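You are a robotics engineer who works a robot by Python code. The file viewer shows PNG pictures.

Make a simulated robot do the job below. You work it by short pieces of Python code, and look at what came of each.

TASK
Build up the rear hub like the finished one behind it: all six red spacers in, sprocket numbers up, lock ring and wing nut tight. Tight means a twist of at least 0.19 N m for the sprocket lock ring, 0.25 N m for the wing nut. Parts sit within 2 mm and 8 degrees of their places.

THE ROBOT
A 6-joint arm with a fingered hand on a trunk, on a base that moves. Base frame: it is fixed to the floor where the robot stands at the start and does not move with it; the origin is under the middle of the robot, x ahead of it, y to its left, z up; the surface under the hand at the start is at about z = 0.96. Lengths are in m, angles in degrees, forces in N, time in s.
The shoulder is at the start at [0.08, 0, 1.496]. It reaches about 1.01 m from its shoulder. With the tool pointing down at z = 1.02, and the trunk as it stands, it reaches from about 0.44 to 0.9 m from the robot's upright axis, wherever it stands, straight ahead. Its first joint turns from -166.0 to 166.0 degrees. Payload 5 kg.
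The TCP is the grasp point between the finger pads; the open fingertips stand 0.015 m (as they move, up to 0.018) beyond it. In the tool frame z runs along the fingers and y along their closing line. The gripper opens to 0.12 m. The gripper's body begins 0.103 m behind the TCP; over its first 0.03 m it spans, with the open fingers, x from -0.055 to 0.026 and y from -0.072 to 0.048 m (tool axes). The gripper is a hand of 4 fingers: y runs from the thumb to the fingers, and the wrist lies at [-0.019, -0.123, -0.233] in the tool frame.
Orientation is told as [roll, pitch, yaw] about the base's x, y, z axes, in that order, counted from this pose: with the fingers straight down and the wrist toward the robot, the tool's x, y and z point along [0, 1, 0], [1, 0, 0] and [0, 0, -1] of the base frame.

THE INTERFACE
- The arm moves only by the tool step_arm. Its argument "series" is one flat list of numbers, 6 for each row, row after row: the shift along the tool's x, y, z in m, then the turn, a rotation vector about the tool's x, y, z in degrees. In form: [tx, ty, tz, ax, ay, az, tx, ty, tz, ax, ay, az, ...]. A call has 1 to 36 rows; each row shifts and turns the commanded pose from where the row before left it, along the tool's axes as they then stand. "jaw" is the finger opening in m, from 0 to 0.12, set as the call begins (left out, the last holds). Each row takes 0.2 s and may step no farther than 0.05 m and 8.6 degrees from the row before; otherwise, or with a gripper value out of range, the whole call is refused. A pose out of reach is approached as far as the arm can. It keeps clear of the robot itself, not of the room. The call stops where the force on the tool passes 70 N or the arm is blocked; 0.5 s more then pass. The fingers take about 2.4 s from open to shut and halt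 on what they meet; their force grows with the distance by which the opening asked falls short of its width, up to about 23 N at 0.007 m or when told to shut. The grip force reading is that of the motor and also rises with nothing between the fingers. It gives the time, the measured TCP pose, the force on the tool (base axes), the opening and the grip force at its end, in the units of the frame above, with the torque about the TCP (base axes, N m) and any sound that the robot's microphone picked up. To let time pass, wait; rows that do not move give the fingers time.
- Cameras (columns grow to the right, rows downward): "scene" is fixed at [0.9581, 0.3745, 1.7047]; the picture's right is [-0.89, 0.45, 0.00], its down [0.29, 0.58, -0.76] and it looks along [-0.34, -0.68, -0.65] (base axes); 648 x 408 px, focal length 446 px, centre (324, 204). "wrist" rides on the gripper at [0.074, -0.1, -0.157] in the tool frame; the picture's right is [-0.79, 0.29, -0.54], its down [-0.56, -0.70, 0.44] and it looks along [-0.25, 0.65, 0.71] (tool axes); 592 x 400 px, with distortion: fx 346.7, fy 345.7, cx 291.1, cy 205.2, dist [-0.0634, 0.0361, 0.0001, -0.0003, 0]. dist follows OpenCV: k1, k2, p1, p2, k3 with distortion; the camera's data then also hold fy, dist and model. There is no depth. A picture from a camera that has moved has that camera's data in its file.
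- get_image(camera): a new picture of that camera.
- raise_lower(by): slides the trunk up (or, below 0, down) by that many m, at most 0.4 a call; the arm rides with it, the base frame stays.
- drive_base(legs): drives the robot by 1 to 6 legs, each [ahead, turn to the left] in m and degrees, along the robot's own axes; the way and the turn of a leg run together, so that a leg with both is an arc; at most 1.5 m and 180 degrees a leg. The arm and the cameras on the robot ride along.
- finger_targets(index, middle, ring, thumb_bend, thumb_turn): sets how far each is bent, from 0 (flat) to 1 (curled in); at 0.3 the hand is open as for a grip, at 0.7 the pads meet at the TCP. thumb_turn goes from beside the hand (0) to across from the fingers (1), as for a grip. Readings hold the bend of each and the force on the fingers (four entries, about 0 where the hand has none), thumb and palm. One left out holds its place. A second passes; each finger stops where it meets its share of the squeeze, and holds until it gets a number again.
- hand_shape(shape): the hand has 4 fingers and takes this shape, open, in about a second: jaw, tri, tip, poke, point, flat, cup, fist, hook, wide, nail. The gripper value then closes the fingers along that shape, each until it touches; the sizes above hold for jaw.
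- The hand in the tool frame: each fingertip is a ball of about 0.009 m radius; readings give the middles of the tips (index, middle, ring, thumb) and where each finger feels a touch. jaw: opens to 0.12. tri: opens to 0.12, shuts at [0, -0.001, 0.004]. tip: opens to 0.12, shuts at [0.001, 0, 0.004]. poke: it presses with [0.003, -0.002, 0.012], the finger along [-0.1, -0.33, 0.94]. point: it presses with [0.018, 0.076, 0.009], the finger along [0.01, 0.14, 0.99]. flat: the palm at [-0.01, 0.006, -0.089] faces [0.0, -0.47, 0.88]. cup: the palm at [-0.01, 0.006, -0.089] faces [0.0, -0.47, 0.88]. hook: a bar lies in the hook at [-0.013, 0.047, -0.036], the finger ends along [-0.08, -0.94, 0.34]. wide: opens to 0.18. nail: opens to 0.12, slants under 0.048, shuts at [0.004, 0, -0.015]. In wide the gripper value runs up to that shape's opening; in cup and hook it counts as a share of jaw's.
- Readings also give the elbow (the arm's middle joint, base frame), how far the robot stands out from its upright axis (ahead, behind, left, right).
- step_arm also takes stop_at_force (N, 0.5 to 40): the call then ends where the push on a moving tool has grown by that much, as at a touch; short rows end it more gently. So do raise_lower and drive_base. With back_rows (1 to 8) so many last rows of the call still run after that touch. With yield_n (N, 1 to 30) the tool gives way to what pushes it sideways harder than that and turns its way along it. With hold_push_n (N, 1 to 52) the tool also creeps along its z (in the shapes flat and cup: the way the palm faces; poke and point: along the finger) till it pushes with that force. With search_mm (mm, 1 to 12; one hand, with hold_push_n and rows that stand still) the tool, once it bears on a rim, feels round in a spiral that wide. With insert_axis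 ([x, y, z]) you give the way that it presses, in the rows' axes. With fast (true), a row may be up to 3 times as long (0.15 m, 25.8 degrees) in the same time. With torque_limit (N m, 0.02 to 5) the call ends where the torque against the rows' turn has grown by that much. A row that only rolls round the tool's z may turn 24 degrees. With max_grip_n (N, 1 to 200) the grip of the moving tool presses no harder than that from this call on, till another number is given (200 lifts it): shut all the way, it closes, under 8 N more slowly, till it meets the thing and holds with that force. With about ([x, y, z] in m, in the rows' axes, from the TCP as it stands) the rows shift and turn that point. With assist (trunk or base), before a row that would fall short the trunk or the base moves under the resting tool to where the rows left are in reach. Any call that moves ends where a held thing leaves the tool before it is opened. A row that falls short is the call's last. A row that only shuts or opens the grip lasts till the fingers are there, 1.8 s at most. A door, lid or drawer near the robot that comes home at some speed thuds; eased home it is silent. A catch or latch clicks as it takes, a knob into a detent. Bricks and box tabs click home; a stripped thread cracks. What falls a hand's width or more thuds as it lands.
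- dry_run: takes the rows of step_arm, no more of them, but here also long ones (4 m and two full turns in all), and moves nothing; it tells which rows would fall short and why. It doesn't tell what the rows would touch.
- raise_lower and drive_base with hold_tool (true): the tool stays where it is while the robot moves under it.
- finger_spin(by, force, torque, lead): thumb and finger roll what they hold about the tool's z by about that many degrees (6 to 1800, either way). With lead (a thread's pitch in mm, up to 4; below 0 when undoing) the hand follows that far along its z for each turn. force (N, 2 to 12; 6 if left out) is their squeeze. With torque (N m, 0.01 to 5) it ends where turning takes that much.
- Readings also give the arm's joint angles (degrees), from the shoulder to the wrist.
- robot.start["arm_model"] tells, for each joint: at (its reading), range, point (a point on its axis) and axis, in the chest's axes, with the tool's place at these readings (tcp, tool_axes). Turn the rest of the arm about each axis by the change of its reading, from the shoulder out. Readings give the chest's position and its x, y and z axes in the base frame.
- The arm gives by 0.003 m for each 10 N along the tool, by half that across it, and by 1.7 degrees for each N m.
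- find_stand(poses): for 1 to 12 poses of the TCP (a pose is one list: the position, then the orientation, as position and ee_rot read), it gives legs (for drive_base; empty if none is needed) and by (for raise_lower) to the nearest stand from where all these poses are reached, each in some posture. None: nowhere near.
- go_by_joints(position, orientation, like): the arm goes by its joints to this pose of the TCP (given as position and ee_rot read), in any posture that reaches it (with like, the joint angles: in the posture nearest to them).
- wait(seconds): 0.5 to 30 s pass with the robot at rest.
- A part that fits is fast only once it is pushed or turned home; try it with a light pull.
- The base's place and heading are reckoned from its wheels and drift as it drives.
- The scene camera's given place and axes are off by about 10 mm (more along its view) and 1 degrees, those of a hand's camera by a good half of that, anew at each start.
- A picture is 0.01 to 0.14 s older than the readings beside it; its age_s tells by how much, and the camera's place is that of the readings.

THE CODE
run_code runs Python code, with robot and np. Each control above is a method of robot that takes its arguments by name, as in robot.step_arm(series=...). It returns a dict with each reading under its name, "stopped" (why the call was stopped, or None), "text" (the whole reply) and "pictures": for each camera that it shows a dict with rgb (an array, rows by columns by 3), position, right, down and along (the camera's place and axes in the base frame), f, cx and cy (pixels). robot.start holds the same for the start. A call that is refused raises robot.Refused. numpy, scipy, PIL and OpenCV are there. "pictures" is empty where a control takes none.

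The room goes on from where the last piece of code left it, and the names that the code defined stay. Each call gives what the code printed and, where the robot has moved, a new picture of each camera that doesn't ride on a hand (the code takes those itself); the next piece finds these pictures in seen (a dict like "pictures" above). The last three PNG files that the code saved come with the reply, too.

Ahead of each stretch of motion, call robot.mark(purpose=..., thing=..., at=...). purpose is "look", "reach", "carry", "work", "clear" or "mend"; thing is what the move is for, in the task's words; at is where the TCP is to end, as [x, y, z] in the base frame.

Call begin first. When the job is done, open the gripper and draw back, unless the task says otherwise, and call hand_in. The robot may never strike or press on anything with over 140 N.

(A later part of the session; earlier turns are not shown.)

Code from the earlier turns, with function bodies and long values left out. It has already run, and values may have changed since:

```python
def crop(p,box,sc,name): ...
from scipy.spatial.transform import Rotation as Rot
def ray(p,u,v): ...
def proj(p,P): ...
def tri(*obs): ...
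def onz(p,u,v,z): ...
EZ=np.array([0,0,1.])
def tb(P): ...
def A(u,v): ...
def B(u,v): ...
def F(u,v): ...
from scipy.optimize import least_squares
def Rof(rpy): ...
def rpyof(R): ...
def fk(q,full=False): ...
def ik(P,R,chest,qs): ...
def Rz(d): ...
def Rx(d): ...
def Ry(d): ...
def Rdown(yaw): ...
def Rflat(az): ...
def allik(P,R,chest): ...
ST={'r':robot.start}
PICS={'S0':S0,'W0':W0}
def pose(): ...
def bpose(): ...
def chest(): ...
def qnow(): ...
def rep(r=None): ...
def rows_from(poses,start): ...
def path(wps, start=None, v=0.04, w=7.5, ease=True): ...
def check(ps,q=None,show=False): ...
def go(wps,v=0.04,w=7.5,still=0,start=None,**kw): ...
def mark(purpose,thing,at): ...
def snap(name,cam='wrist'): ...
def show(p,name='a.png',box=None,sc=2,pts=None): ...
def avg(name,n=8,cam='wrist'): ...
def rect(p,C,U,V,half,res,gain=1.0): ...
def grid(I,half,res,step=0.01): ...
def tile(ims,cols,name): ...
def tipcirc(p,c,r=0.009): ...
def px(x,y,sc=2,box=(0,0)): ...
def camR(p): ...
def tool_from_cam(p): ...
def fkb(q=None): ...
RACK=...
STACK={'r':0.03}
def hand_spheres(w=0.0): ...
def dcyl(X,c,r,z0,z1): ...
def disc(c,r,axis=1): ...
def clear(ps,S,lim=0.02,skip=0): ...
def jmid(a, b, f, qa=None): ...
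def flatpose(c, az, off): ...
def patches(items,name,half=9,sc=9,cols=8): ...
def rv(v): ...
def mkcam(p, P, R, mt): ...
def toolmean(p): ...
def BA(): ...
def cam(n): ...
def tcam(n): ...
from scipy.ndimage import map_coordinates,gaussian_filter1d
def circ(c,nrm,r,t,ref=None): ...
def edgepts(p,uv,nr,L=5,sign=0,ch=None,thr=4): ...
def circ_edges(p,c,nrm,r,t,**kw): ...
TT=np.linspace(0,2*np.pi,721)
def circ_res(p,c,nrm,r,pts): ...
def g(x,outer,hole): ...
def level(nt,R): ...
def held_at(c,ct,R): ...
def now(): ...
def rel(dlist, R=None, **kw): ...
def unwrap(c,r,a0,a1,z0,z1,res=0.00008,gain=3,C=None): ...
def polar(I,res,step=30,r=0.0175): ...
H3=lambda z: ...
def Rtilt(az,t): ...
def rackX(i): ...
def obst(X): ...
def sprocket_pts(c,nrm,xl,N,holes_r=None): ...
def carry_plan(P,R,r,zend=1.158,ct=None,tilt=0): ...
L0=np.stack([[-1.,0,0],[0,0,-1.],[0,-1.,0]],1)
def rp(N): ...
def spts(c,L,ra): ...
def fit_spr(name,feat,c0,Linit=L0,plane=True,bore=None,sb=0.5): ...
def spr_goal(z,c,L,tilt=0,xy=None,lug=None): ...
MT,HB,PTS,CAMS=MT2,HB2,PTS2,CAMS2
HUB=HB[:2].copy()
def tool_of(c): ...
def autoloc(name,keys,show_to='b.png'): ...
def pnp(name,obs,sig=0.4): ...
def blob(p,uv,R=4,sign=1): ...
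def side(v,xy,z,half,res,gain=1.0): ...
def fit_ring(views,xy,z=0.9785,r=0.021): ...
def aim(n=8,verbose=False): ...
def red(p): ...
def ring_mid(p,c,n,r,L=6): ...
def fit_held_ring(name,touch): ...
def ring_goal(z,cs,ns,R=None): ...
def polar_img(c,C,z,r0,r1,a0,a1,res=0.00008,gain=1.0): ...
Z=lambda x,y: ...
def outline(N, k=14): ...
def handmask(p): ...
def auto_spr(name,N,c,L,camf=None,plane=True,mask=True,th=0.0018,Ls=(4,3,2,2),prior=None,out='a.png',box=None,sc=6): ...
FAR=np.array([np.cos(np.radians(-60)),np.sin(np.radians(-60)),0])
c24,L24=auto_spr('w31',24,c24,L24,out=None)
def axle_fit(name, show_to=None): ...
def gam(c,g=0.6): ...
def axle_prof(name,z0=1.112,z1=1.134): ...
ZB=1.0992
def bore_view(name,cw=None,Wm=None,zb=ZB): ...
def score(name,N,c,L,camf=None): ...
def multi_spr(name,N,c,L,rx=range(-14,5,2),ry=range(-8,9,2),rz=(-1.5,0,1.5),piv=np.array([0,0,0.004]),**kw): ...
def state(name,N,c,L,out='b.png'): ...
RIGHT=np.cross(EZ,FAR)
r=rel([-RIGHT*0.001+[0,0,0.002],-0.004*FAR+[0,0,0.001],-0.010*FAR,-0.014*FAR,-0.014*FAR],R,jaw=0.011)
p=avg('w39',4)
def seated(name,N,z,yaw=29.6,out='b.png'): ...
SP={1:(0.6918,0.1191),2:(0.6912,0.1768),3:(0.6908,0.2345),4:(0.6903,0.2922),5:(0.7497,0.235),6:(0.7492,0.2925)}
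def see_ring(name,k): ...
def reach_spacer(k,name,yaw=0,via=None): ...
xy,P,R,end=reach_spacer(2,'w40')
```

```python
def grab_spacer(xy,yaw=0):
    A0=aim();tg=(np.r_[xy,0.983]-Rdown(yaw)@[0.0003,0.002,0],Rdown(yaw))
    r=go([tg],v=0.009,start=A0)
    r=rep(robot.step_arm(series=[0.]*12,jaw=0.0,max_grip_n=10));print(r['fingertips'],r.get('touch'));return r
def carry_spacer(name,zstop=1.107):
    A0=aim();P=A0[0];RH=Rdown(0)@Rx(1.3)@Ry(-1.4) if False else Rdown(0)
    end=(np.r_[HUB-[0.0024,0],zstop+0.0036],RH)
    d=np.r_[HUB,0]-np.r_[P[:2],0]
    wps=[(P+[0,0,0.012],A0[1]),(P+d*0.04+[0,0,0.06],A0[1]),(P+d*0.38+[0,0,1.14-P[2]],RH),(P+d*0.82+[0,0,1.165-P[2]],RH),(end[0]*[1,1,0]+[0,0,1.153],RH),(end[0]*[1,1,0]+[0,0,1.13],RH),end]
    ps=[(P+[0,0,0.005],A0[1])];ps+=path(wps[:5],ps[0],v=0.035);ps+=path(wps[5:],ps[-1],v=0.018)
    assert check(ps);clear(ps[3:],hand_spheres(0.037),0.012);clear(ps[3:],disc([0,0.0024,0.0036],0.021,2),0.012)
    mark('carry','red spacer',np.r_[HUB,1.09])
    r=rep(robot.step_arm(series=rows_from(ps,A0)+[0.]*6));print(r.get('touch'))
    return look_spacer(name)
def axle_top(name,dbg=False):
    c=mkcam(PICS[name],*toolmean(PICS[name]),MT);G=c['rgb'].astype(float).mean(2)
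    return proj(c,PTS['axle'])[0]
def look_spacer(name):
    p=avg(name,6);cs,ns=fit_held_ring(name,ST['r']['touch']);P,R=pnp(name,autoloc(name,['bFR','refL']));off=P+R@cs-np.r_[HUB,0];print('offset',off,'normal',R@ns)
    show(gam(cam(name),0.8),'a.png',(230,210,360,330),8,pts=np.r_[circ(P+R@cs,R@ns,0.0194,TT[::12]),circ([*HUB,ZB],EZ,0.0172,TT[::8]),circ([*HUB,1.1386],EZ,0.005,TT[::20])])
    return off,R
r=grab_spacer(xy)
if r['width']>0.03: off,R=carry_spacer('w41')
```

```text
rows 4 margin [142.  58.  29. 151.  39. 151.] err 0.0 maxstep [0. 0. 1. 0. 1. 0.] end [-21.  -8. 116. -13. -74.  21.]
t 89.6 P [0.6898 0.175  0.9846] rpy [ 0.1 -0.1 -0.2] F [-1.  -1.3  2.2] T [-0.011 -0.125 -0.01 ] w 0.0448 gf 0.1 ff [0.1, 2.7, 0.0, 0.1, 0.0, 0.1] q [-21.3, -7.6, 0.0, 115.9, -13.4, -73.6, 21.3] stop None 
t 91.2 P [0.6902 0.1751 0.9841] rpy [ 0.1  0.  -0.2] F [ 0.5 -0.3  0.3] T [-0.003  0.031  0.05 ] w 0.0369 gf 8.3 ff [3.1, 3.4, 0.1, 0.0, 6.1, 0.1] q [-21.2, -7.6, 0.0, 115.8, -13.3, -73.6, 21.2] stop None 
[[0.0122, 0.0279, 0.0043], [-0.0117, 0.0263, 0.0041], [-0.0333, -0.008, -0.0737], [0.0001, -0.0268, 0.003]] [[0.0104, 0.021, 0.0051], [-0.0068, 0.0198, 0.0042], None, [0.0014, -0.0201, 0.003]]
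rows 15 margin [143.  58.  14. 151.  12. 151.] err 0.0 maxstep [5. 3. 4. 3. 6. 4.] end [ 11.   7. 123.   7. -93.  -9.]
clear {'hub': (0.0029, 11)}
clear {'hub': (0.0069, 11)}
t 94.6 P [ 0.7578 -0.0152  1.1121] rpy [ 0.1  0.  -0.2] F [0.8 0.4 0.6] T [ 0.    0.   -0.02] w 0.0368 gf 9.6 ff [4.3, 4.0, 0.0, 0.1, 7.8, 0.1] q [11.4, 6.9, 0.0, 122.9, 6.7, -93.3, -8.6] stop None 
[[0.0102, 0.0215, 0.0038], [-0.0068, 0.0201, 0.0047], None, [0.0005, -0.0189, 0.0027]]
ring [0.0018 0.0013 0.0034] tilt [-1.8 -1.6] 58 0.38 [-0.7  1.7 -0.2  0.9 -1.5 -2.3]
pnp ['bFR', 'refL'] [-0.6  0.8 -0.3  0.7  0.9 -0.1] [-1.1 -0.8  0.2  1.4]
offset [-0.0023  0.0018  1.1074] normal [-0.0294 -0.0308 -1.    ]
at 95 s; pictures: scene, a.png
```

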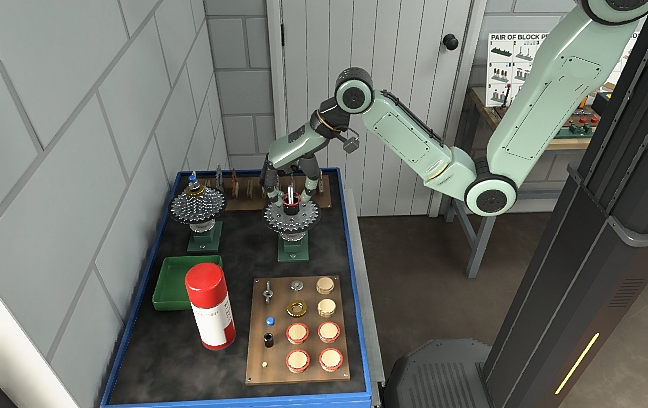

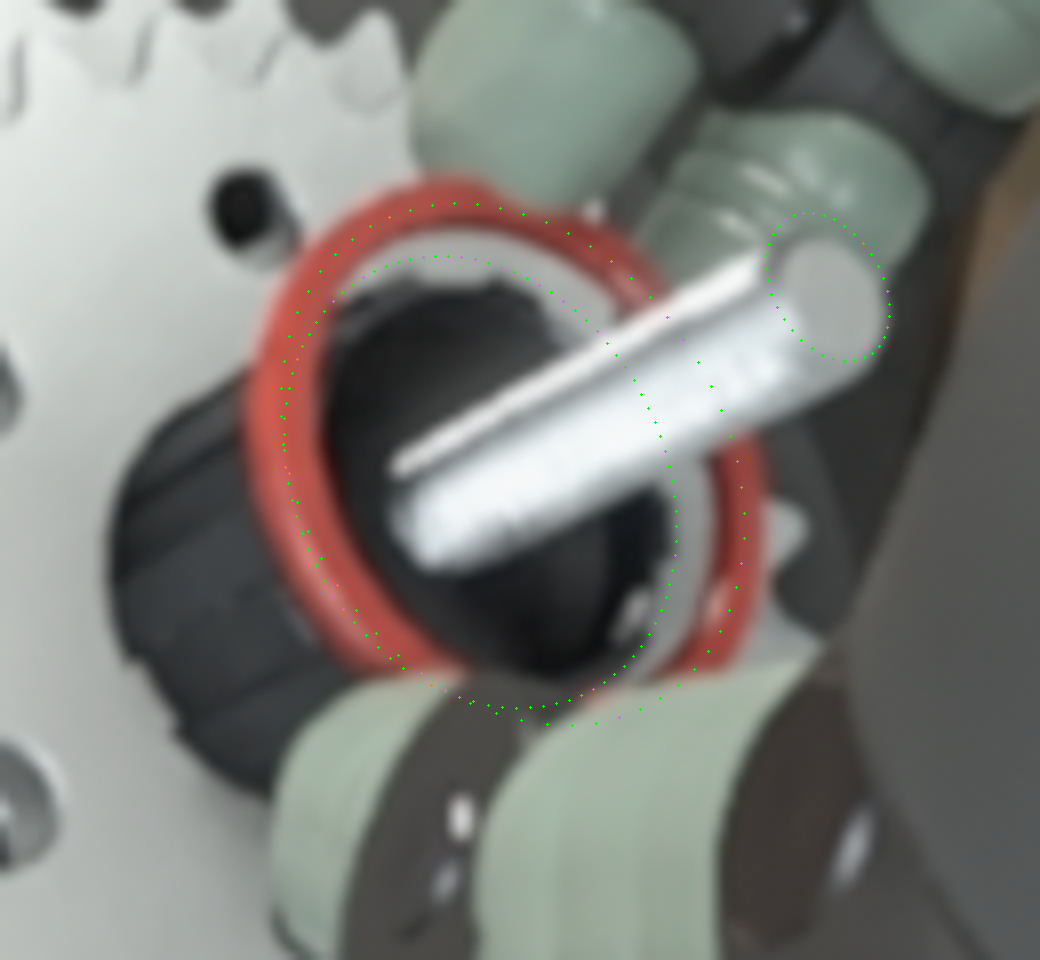

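```python
def spacer_off(name,axle):
    cs,ns=fit_held_ring(name,ST['r']['touch']);obs=autoloc(name,['bFR','refL']);obs['axle']=axle
    P,R=pnp(name,obs);c=cam(name);e=onz(c,*axle,PTS['axle'][2])[:2]-HUB
    off=P+R@cs-np.r_[HUB+e,0];print('offset',off,'axle rest',e);return off,R
off,R=spacer_off('w41',px(833,300,8,(230,210)))
def lower_spacer(off,R,zend):
    dz=off[2]-zend;rows=[[-off[0]*0.7,-off[1]*0.7,-0.001],[-off[0]*0.3,-off[1]*0.3,-0.002],[0,0,-0.003],[0,0,-0.003]]
    n=int(np.ceil((dz-0.009)/0.005));rows+=[[0,0,-(dz-0.009)/n]]*n
    r=rel(rows,R,stop_at_force=4);p=avg('tmp2',4);P,R=toolmean(p);print('TCP',P,r.get('touch'));show(gam(p,0.8),'a.png',(230,200,370,330),7);return r
r=lower_spacer(off,R,1.083)
```

```text
ring [0.0018 0.0013 0.0034] tilt [-1.8 -1.6] 58 0.38 [-0.7  1.7 -0.2  0.9 -1.5 -2.3]
pnp ['bFR', 'refL', 'axle'] [ 0.   1.2 -0.3 -0.5  2.  -0.5] [-1.   0.1  0.6  1.9 -0.2 -0.9]
offset [-0.0016  0.0023  1.1074] axle rest [-0.0001 -0.0001]
t 96.6 P [ 0.7598 -0.0152  1.087 ] rpy [ 0.1 -0.1 -0.2] F [1.1 0.7 1.1] T [-0.003  0.031 -0.01 ] w 0.0364 gf 9.5 ff [4.2, 4.2, 0.0, 0.0, 8.8, 0.1] q [11.7, 5.3, 0.0, 120.2, 6.9, -89.2, -9.3] stop None 
TCP [ 0.7603 -0.0158  1.0877] [[0.0096, 0.0215, 0.0039], [-0.0079, 0.0203, 0.0038], None, [0.0014, -0.02, 0.0041]]
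at 97 s; pictures: scene, a.png
```

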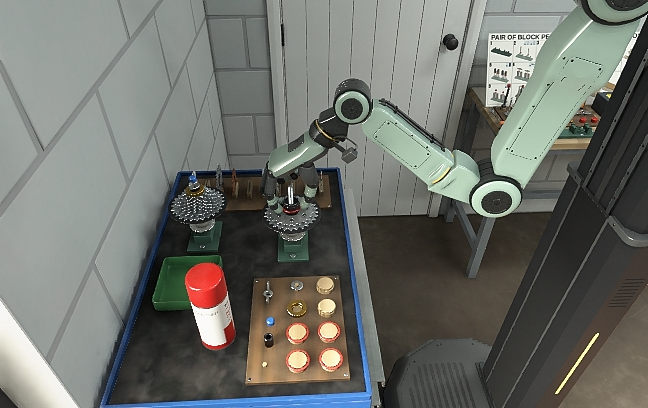

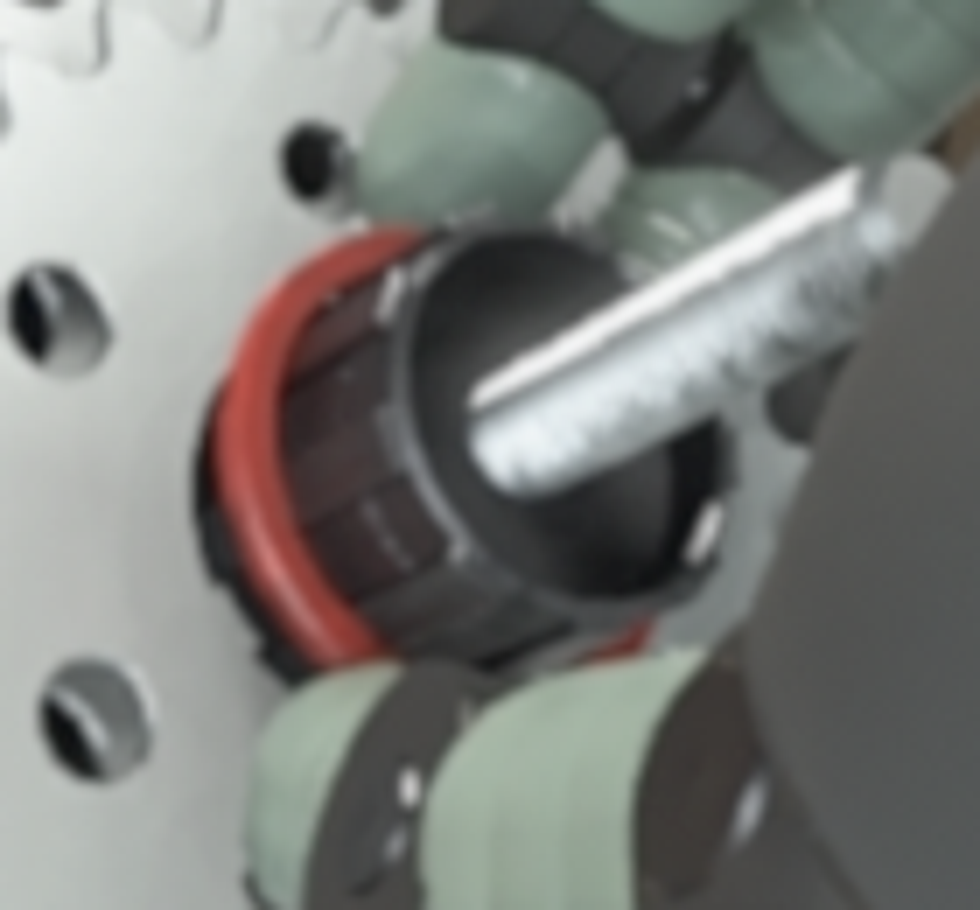

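```python
def release_spacer(name):
    P=bpose()[0];mark('clear','red spacer',np.r_[HUB,1.16]);h=1.158-P[2]-0.004
    r=rel([[0,0,0],[0,0,0.004],[0,0,h*0.24],[0,0,h*0.38],[0,0,h*0.38]],jaw=0.047,max_grip_n=200)
    p=avg(name,4);show(p,'c.png',(100,190,330,400),4)
LRK=np.stack([[0,-1.,0],[0,0,1.],[-1.,0,0]],1)
def rackC(i,N): return np.array([rackX(i)-0.0005,-0.2137,1.0251-(rp(28)-rp(N))])
def see_rack(name,i,N,out='b.png'):
    c=cam(name);C=rackC(i,N);one=score(name,N,C,LRK,camf=c)
    best=max(((one(C+[dx,dy,0],LRK@Rz(g_)),dx,dy,g_) for dx in np.arange(-0.004,0.0041,0.001) for dy in np.arange(-0.003,0.0031,0.001) for g_ in (-4,-2,0,2,4)))
    cw,Lw=auto_spr(name,N,C+[best[1],best[2],0],LRK@Rz(best[3]),camf=c,plane=False,Ls=(3,2,2),prior=lambda c_,L:np.r_[(c_[2]-C[2])/0.0001],out=out)
    print('rack',i,N,cw,cw-C,'axes',np.degrees(Rot.from_matrix(LRK.T@Lw).as_rotvec()).round(1));return cw,Lw
def reach_face(i,N,rc,name):
    C=rackC(i,N);A0=aim();end=(C+[0.001,0,rp(N)+0.027],Rdown(0));P=A0[0];d=end[0]-P
    wps=[(P+d*[0.2,0.28,0]+[0,0,0.01],Rdown(0)),(P+d*[0.75,0.85,0.35],Rdown(0)),end]
    clear(path(wps,A0,v=0.04),hand_spheres(0.03),0.015)
    mark('reach','%d-tooth sprocket'%N,C+[0.001,0,rc+0.0035])
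    r=go(wps,v=0.04,start=A0,jaw=0.018,still=1);p=avg(name,6);print('miss',toolmean(p)[0]-end[0]);return see_rack(name,i,N)
release_spacer('w42')
cw,Lw=reach_face(7,21,0.034,'w43')
```

```text
t 98.9 P [ 0.7605 -0.0178  1.159 ] rpy [ 0.1 -0.1 -0.2] F [ 0.5 -0.6  0.6] T [-0.034  0.029  0.01 ] w 0.0478 gf 0.1 ff [0.0, 0.1, 0.0, 0.1, 0.0, 0.0] q [11.8, 11.5, 0.0, 126.4, 7.0, -101.4, -7.9] stop None 
clear {}
rows 9 margin [138.  80.  23. 148.  13. 146.] err 0.0 maxstep [ 3.  4. 10.  2.  7.  2.] end [ 26.  39.  66.  16. -72. -26.]
t 101.1 P [ 0.9547 -0.2159  1.0821] rpy [ 0.2  0.3 -0.1] F [ 1.3  0.1 -0.2] T [0.019 0.03  0.01 ] w 0.0189 gf 0.1 ff [0.1, 0.0, 0.0, 0.1, 0.0, 0.0] q [26.2, 39.2, 0.0, 65.8, 16.1, -71.8, -26.4] stop None 
miss [ 0.0004 -0.0024  0.0015]
fit c [ 0.9538 -0.2146  1.011 ] rot [ 0.7  0.8 -0.3] n 259 med 0.27
rack 7 21 [ 0.9538 -0.2146  1.011 ] [ 0.0012 -0.0009 -0.    ] axes [ 0.7  0.8 -0.3]
at 101 s; pictures: scene, c.png, b.png
```

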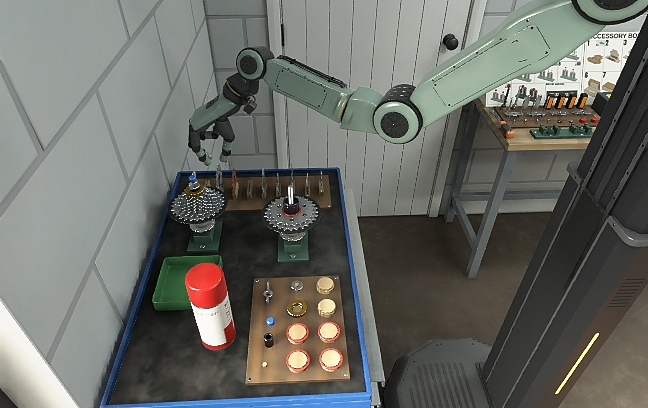

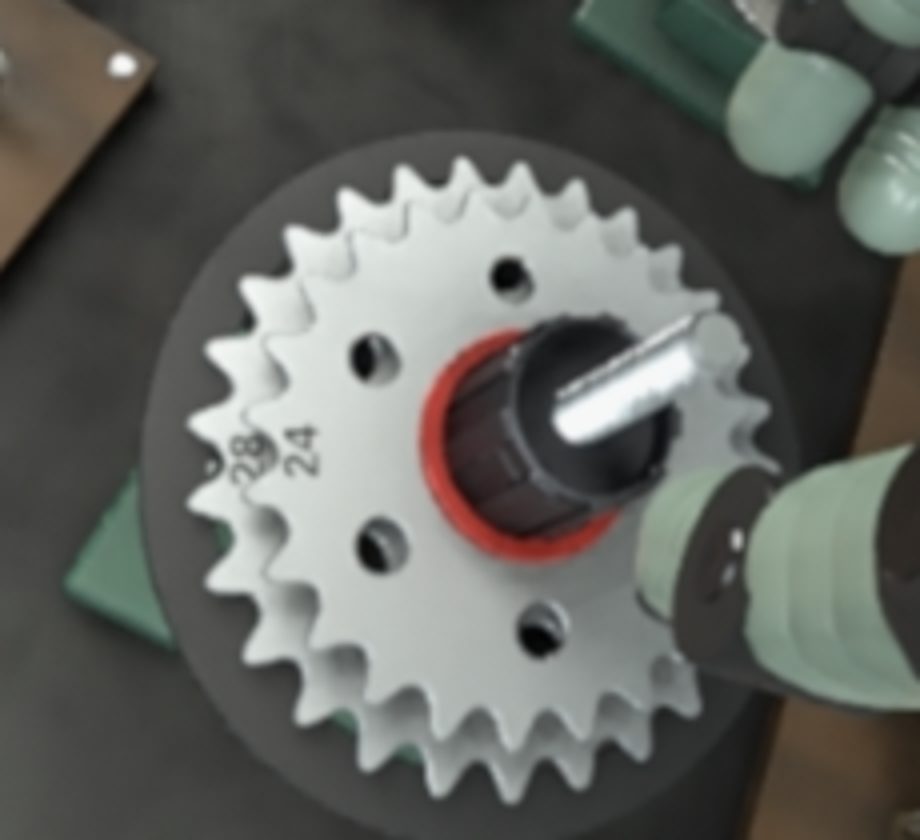

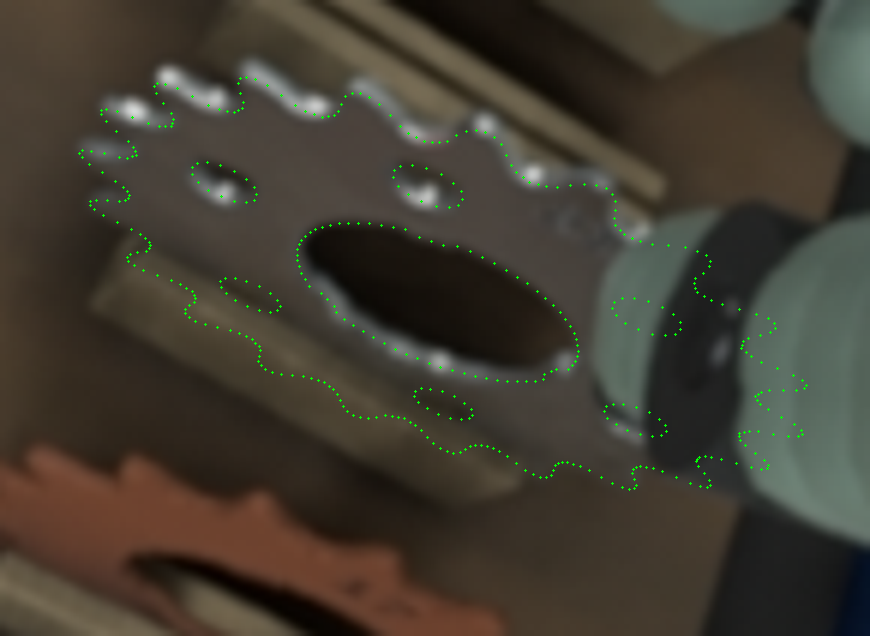

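```python
BIAS=np.array([0.0012,-0.0013])
def grab_face(cw,rc):
    A0=aim();r=go([(cw+[0.001,0,rc+0.0035],Rdown(0))],v=0.013,start=A0)
    r=rep(robot.step_arm(series=[0.]*6,jaw=0.0));print(r['fingertips'],r.get('touch'));return r
def carry_face(N,rc,tilt,zstop):
    A0=aim();P,R=A0;ct=np.array([-0.001,0,rc+0.0045]);Lg=L0
    wps=carry_plan(P,R,rp(N)+0.003,zend=1.155,ct=ct,tilt=3)
    ps=path(wps,A0,v=0.04,w=7);ps+=path([spr_goal(1.135,ct,Lg,(3+tilt)/2,xy=HUB+BIAS),spr_goal(zstop,ct,Lg,tilt,xy=HUB+BIAS)],ps[-1],v=0.016,w=4)
    assert check(ps);clear(ps,hand_spheres(),0.02,2);clear(ps,disc(ct,rp(N)+0.003),0.02,3)
    mark('carry','%d-tooth sprocket'%N,ps[-1][0]-[0,0,0.01])
    r=rep(robot.step_arm(series=rows_from(ps,A0)+[0.]*6));return ct
r=grab_face(cw,0.035);del RACK[7]
ct=carry_face(21,0.035,9,1.110)
c21,L21,P,R=state('w44',21,ct,L0)
```

```text
rows 4 margin [138.  85.  60. 147.  44. 144.] err 0.0 maxstep [0. 0. 2. 0. 2. 1.] end [ 26.  38.  62.  17. -67. -28.]
t 102.3 P [ 0.9559 -0.2132  1.0491] rpy [ 0.   0.1 -0.3] F [0.1 0.  0.1] T [-0.004  0.009  0.01 ] w 0.0189 gf 0.2 ff [0.0, 0.0, 0.0, 0.0, 0.0, 0.0] q [25.9, 38.6, 0.0, 61.3, 16.5, -66.7, -27.7] stop None 
t 104.0 P [ 0.9559 -0.2134  1.0487] rpy [ 0.   0.  -0.3] F [1.2 0.1 0. ] T [-0.002 -0.045 -0.01 ] w 0.0002 gf 23.2 ff [12.2, 9.1, 0.0, 0.0, 21.2, 0.0] q [25.9, 38.5, 0.0, 61.4, 16.5, -66.6, -27.7] stop None 
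[[0.0127, 0.006, 0.0052], [-0.0122, 0.0067, 0.004], [-0.0333, -0.0078, -0.0718], [-0.0003, -0.0074, 0.0037]] [[0.012, 0.0001, 0.0042], [-0.0126, -0.0002, 0.0038], None, [0.0013, -0.0016, 0.0031]]
rows 28 margin [138.  74.  24. 112.   5.  56.] err 0.0 maxstep [4. 3. 5. 5. 6. 6.] end [ -24.    8.  108.  -46. -105. -113.]
clear {'hub': (0.0107, 27)}
clear {'hub': (0.0074, 27)}
t 110.0 P [0.7427 0.0165 1.1149] rpy [  1.2  81.1 121.2] F [ 0.7 -0.1  0.3] T [ 0.018  0.008 -0.03 ] w 0.0002 gf 22.7 ff [12.0, 9.7, 0.1, 0.0, 21.0, 0.1] q [-23.7, 8.5, 0.0, 107.4, -45.5, -104.5, -112.8] stop None 
fit c [-0.0012 -0.0022  0.0391] rot [-0.1 -0.   0.1] n 335 med 0.37
pnp ['bNR', 'rNL', 'rNR'] [-0.2  0.9  0.1  0.   0.2 -1.4] [ 0.3 -0.2  2.   0.6 -2.4 -0.6]
offset [ 0.0014 -0.002   1.1104] far 2.4 right 0.2 yaw 30.0 normal [ 0.1003 -0.086   0.9912] TCP [0.7423 0.0172 1.1142]
underside {0: 7.6, 60: 9.8, 120: 11.5, 180: 11.1, 240: 8.9, 300: 7.2} F [ 0.71 -0.13  0.3 ]
at 110 s; pictures: scene, b.png
```

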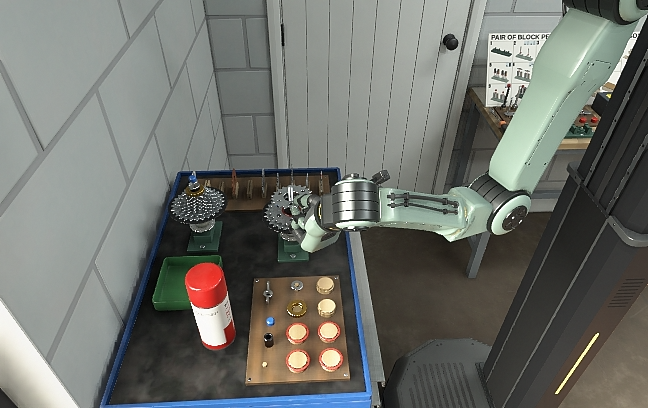

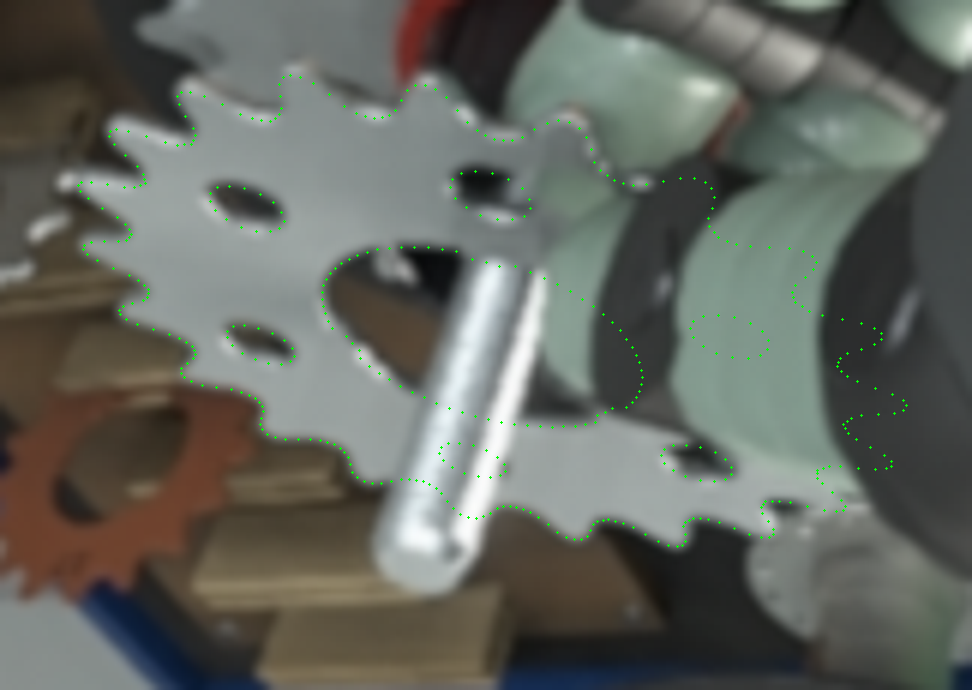

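```python
def axle_lat(name,z0=1.118,z1=1.134):
    c=cam(name);d=np.r_[HUB-c['position'][:2],0];d/=np.linalg.norm(d);u=np.cross(d,EZ);s=np.arange(-0.009,0.009,0.00005)
    X=np.r_[HUB,0]+s[None,:,None]*u+np.arange(z0,z1,0.0005)[:,None,None]*EZ;uv=proj(c,X.reshape(-1,3))
    pr=map_coordinates(c['rgb'].astype(float).mean(2),uv.T[::-1],order=3).reshape(-1,len(s));g=np.abs(gaussian_filter1d(pr,6,order=1,axis=1)).mean(0)
    a=s[np.argmax(g*(s<-0.0042)*(s>-0.0065))];print('axle edge',round(a*1000,2),u.round(2));return a,u
for v in ('w18','w32','w38','w44'): axle_lat(v)
a,u=axle_lat('w44')
o=(P+R@c21)[:2]-HUB;corr=np.r_[np.array([0.0013,-0.0014])-o,0]+u*(a+0.0052);print(corr)
r=rel([corr+[0,0,-0.002],[0,0,-0.003],[0,0,-0.003],[0,0,-0.002],[0,0,-0.0025],[0,0,0],[0,0,0]],R)
c2,L2,P,R=state('w45',21,c21,L21);bore_view('w45')
```

```text
axle edge -4.8 [-0.65 -0.76  0.  ]
axle edge -4.8 [-0.61 -0.8   0.  ]
axle edge -4.9 [-0.61 -0.79  0.  ]
axle edge -4.9 [-0.59 -0.81  0.  ]
axle edge -4.9 [-0.59 -0.81  0.  ]
[-0.0003  0.0004  0.    ]
t 111.5 P [0.742  0.0183 1.1024] rpy [  1.1  81.  120.9] F [-1.1 -0.5  2.9] T [0.018 0.008 0.02 ] w 0.0002 gf 23.3 ff [12.0, 11.4, 0.0, 0.0, 21.8, 0.1] q [-23.9, 8.0, 0.0, 106.0, -45.2, -103.1, -111.2] stop None 
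fit c [-0.0009 -0.0053  0.0379] rot [-0.  0. -0.] n 346 med 0.34
pnp ['bNR', 'rNL', 'rNR'] [ 0.9 -0.3  0.5 -1.2 -0.4 -0.2] [-0.   0.4  0.9  0.2 -1.1  0.3]
offset [0.0006 0.0001 1.1009] far 0.2 right 0.6 yaw 29.8 normal [ 0.0501 -0.0282  0.9983] TCP [0.742  0.0188 1.1016]
underside {0: -1.0, 60: -0.1, 120: 0.8, 180: 0.8, 240: -0.1, 300: -1.0} F [-0.23  0.19  1.73]
at 112 s; pictures: scene, b.png, a.png
```

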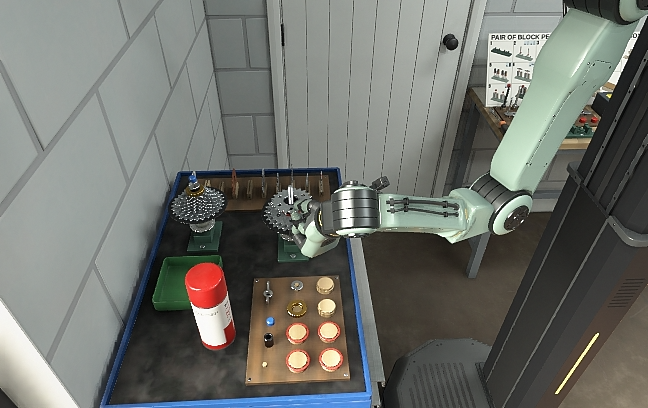

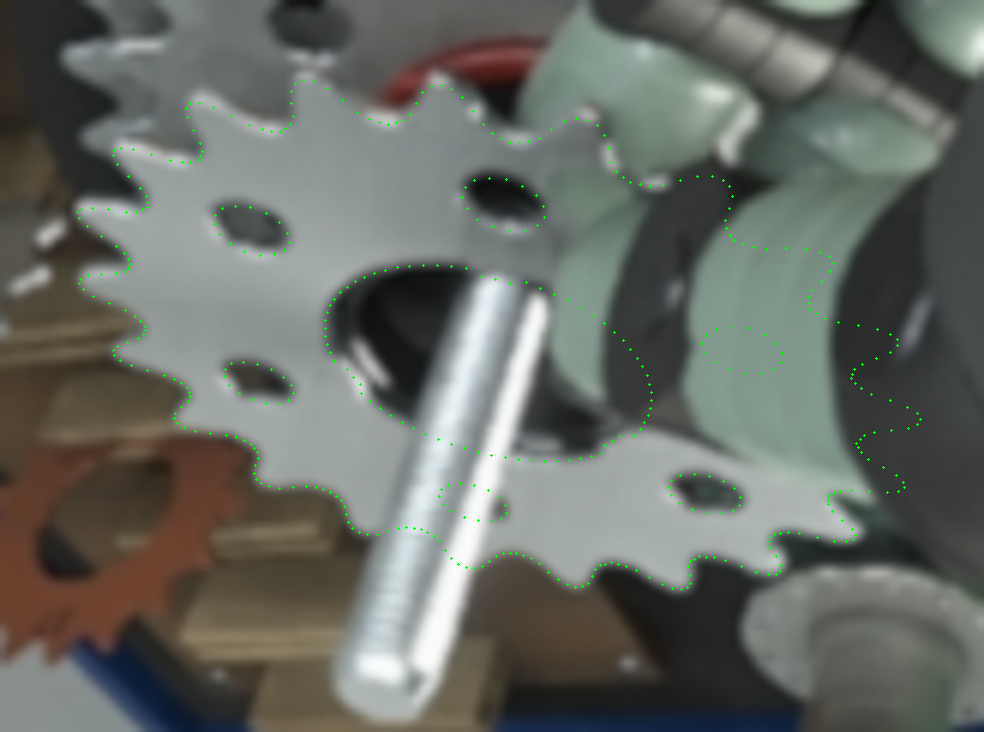

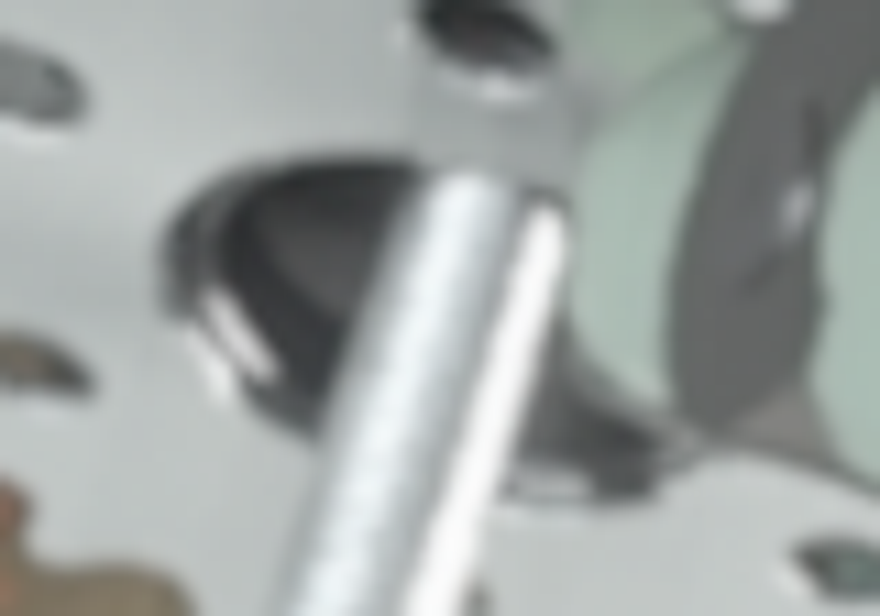

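```python
r=rel([[0.0004,-0.0009,0],[0.0004,-0.0009,0],[0,0,0],[0,0,0]],R)
c2,L2,P,R=state('w46',21,c21,L21);bore_view('w46')
```

```text
t 112.4 P [0.744  0.0167 1.1036] rpy [  1.   80.9 120.9] F [-1.   1.8  1.2] T [ 0.129 -0.02   0.   ] w 0.0002 gf 23.3 ff [12.0, 11.3, 0.0, 0.0, 21.8, 0.0] q [-23.5, 8.0, 0.0, 106.1, -45.0, -103.0, -111.6] stop None 
fit c [-0.0011 -0.0046  0.0379] rot [-0.  0.  0.] n 347 med 0.35
pnp ['bNR', 'rNL', 'rNR'] [-0.   0.2 -0.8  0.6 -0.3 -0.4] [-0.4  0.2  1.8 -1.3 -0.5  0.4]
offset [ 0.0015 -0.0019  1.1008] far 2.3 right 0.3 yaw 30.1 normal [ 0.0549 -0.0464  0.9974] TCP [0.7427 0.0167 1.1023]
underside {0: -1.1, 60: 0.1, 120: 1.0, 180: 0.8, 240: -0.4, 300: -1.4} F [-0.94  1.36  1.85]
at 112 s; pictures: scene, b.png, a.png
```

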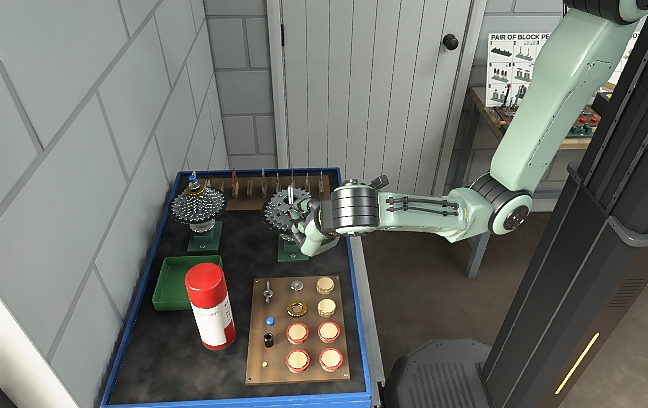

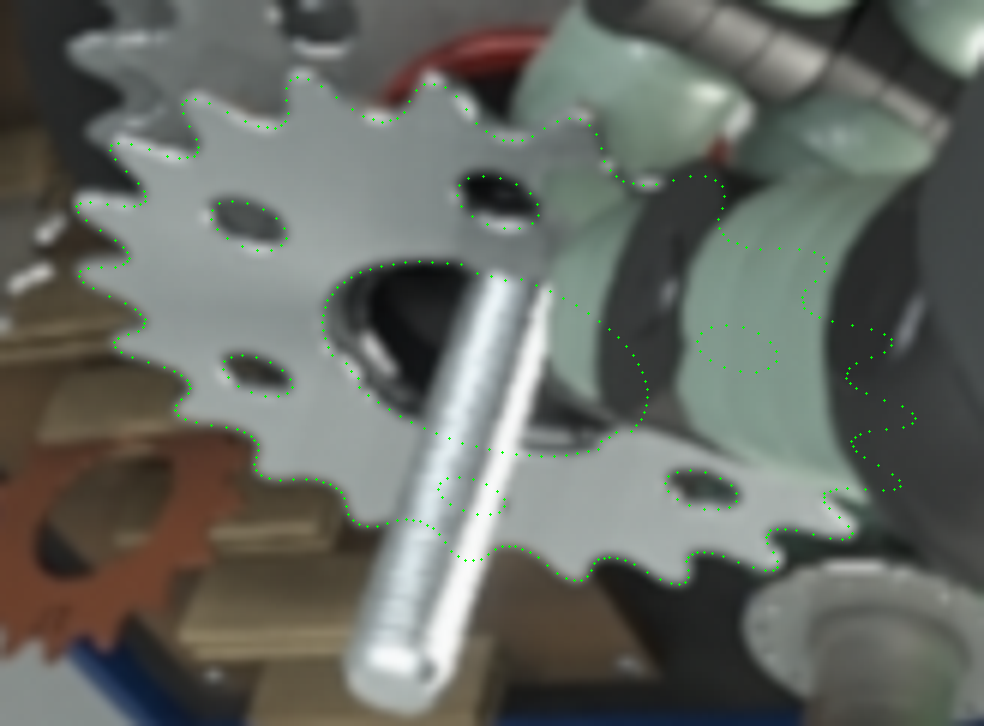

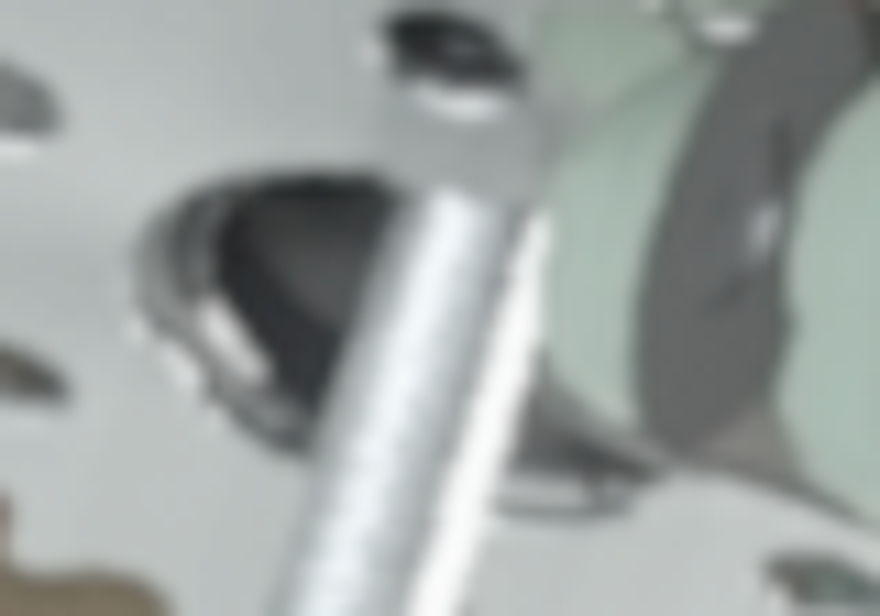

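```python
U=np.array([0.59,0.81,0])
r=rel([U*0.0008+[0,0,-0.0005],U*0.0007+[0,0,-0.0005],[0,0,0],[0,0,0]],R)
c2,L2,P,R=state('w47',21,c21,L21);bore_view('w47')
```

```text
t 113.4 P [0.7445 0.0173 1.1026] rpy [  1.1  80.9 120.9] F [-0.3 -0.1 -0.2] T [0.064 0.028 0.   ] w 0.0002 gf 23.3 ff [12.0, 11.4, 0.0, 0.0, 21.6, 0.0] q [-23.6, 8.1, 0.0, 105.9, -45.1, -103.0, -111.4] stop None 
fit c [-0.0009 -0.0043  0.0376] rot [0. 0. 0.] n 340 med 0.36
pnp ['bNR', 'rNL', 'rNR'] [-0.5  0.5 -0.3  0.4  0.2 -0.6] [ 0.1 -0.1  0.5 -0.8 -0.4  0.3]
offset [ 0.0019 -0.0008  1.1   ] far 1.7 right 1.3 yaw 30.0 normal [ 0.0665 -0.0587  0.9961] TCP [0.7436 0.0176 1.1017]
underside {0: -2.1, 60: -0.6, 120: 0.5, 180: 0.2, 240: -1.3, 300: -2.4} F [-0.09 -0.1   1.13]
at 113 s; pictures: scene, b.png, a.png
```

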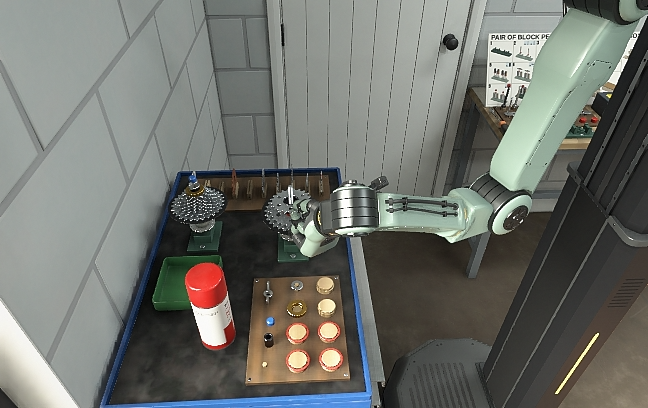

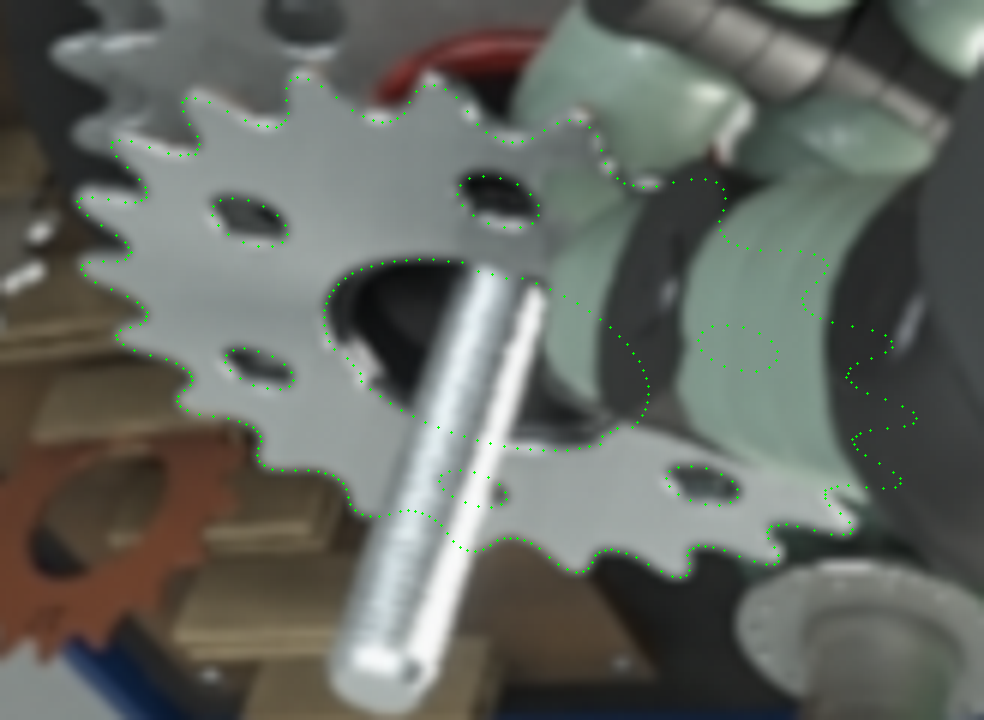

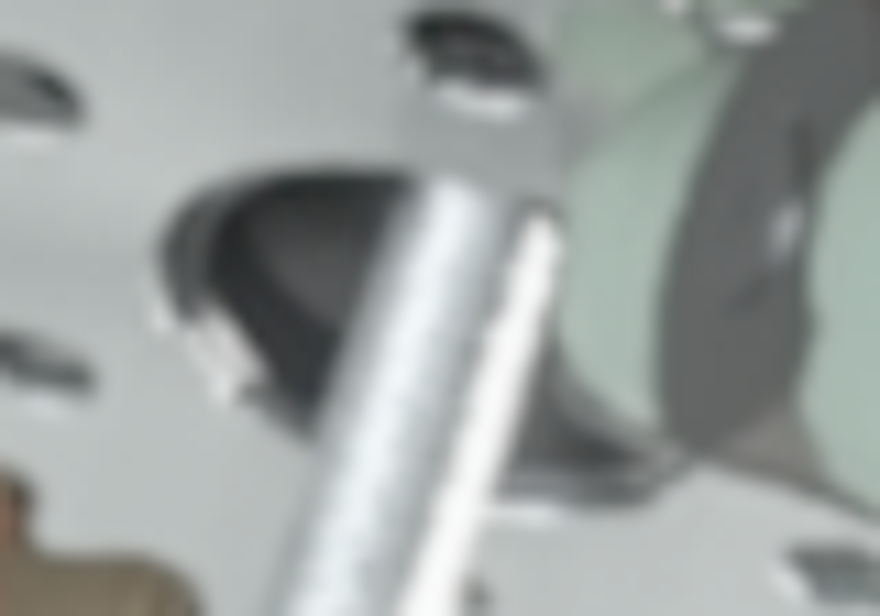

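```python
V=np.array([-0.81,0.59,0])
r=rel([V*0.0009+[0,0,-0.0005],V*0.0008+[0,0,-0.0008],[0,0,0],[0,0,0]],R)
c2,L2,P,R=state('w48',21,c21,L21);bore_view('w48')
```

```text
t 114.3 P [0.7431 0.0161 1.1022] rpy [  0.3  80.9 120.2] F [ 1.8 -2.5  3.9] T [0.059 0.015 0.01 ] w 0.0002 gf 22.5 ff [11.3, 14.0, 0.0, 0.1, 22.1, 0.0] q [-23.8, 7.9, 0.0, 105.8, -45.1, -102.9, -111.0] stop None 
fit c [-0.001  -0.005   0.0382] rot [-0.  0.  0.] n 349 med 0.35
pnp ['bNR', 'rNL', 'rNR'] [ 0.8  0.5 -0.2  0.3 -0.7 -0.2] [-0.   0.2  2.3 -0.1 -0.9  0.2]
offset [ 0.0017 -0.001   1.0993] far 1.7 right 1.0 yaw 29.9 normal [ 0.0485 -0.0456  0.9978] TCP [0.7429 0.0178 1.1004]
underside {0: -2.5, 60: -1.4, 120: -0.6, 180: -0.8, 240: -2.0, 300: -2.8} F [ 1.71 -2.56  3.71]
at 114 s; pictures: scene, b.png, a.png
```

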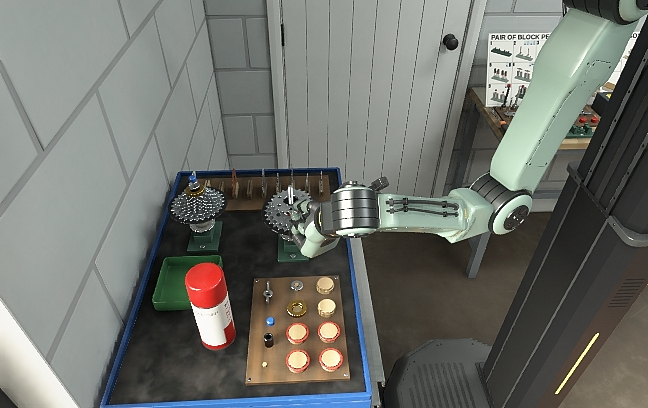

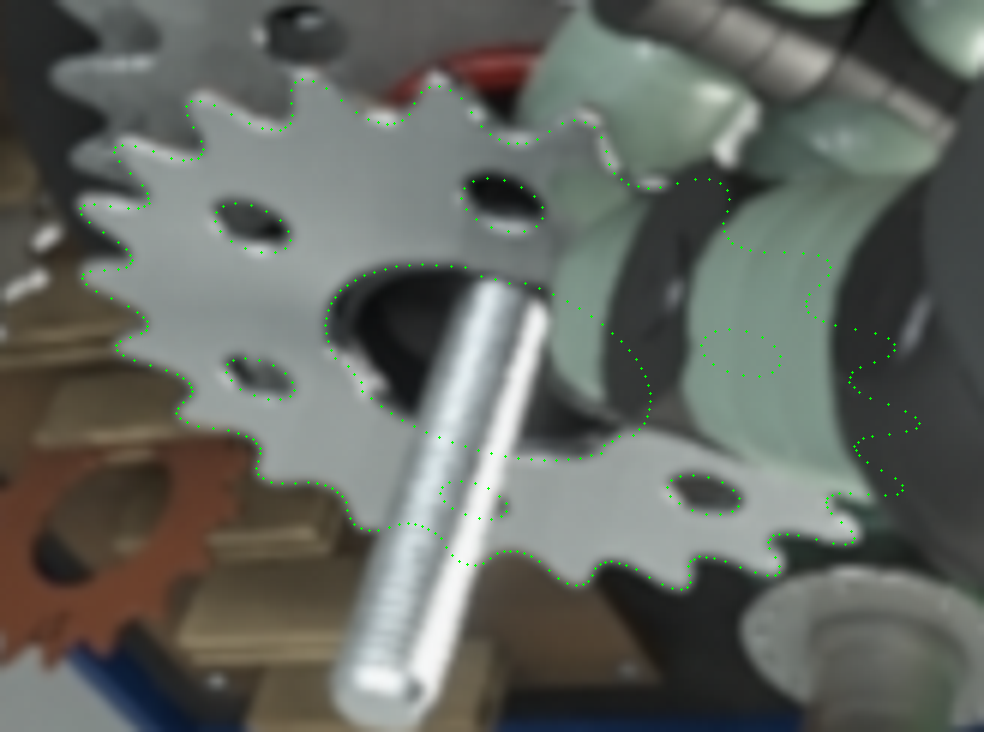

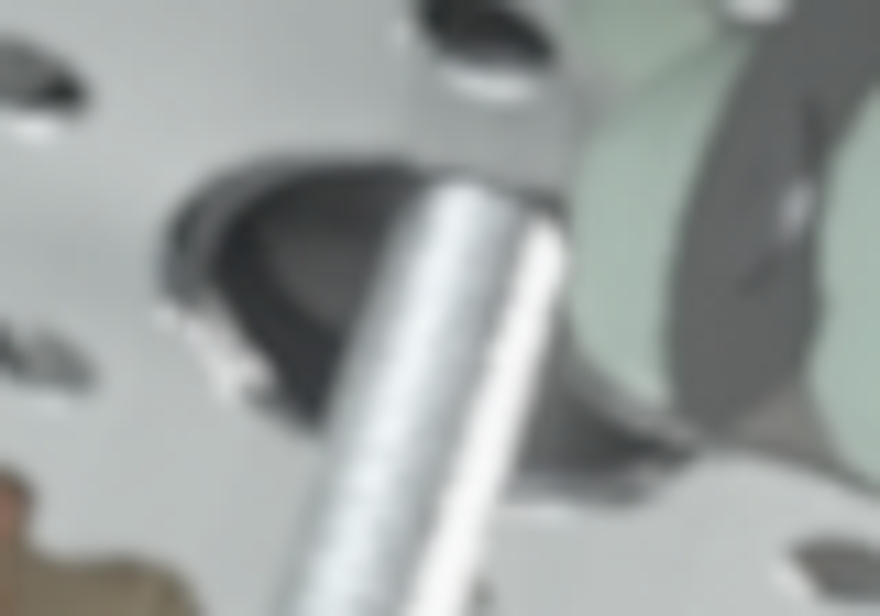

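```python
mark('clear','21-tooth sprocket',P-0.04*FAR)
r=rel([[0,0,0.0015],-0.004*FAR+[0,0,0.001],-0.010*FAR,-0.014*FAR,-0.014*FAR],R,jaw=0.010)
p=avg('w49',4);show(p,'a.png',(140,200,350,380),5)
P,R=pnp('w49',autoloc('w49',['bNR','rNL','rNR']));seated('w49',21,1.076)
```

```text
t 115.9 P [0.7223 0.0568 1.1026] rpy [  1.1  81.  121.1] F [-0.8  0.4  0.2] T [0.027 0.012 0.   ] w 0.0092 gf 0.1 ff [0.0, 0.0, 0.0, 0.0, 0.0, 0.0] q [-29.8, 7.8, 0.0, 106.2, -46.6, -107.1, -107.4] stop None 
pnp ['bNR', 'rNL', 'rNR'] [ 0.1  0.3  0.3 -0.4  0.1 -0.8] [ 0.5  0.1  0.1  0.2 -0.6 -0.1]
fit c [ 0.761  -0.0141  1.0746] rot [ 0.1  3.1 -0.2] n 211 med 0.81
seated: off [-0.0003 -0.0001] z 1.0746 yaw 29.4 normal [0.048  0.0253 0.9985]
at 116 s; pictures: scene, a.png, b.png
```

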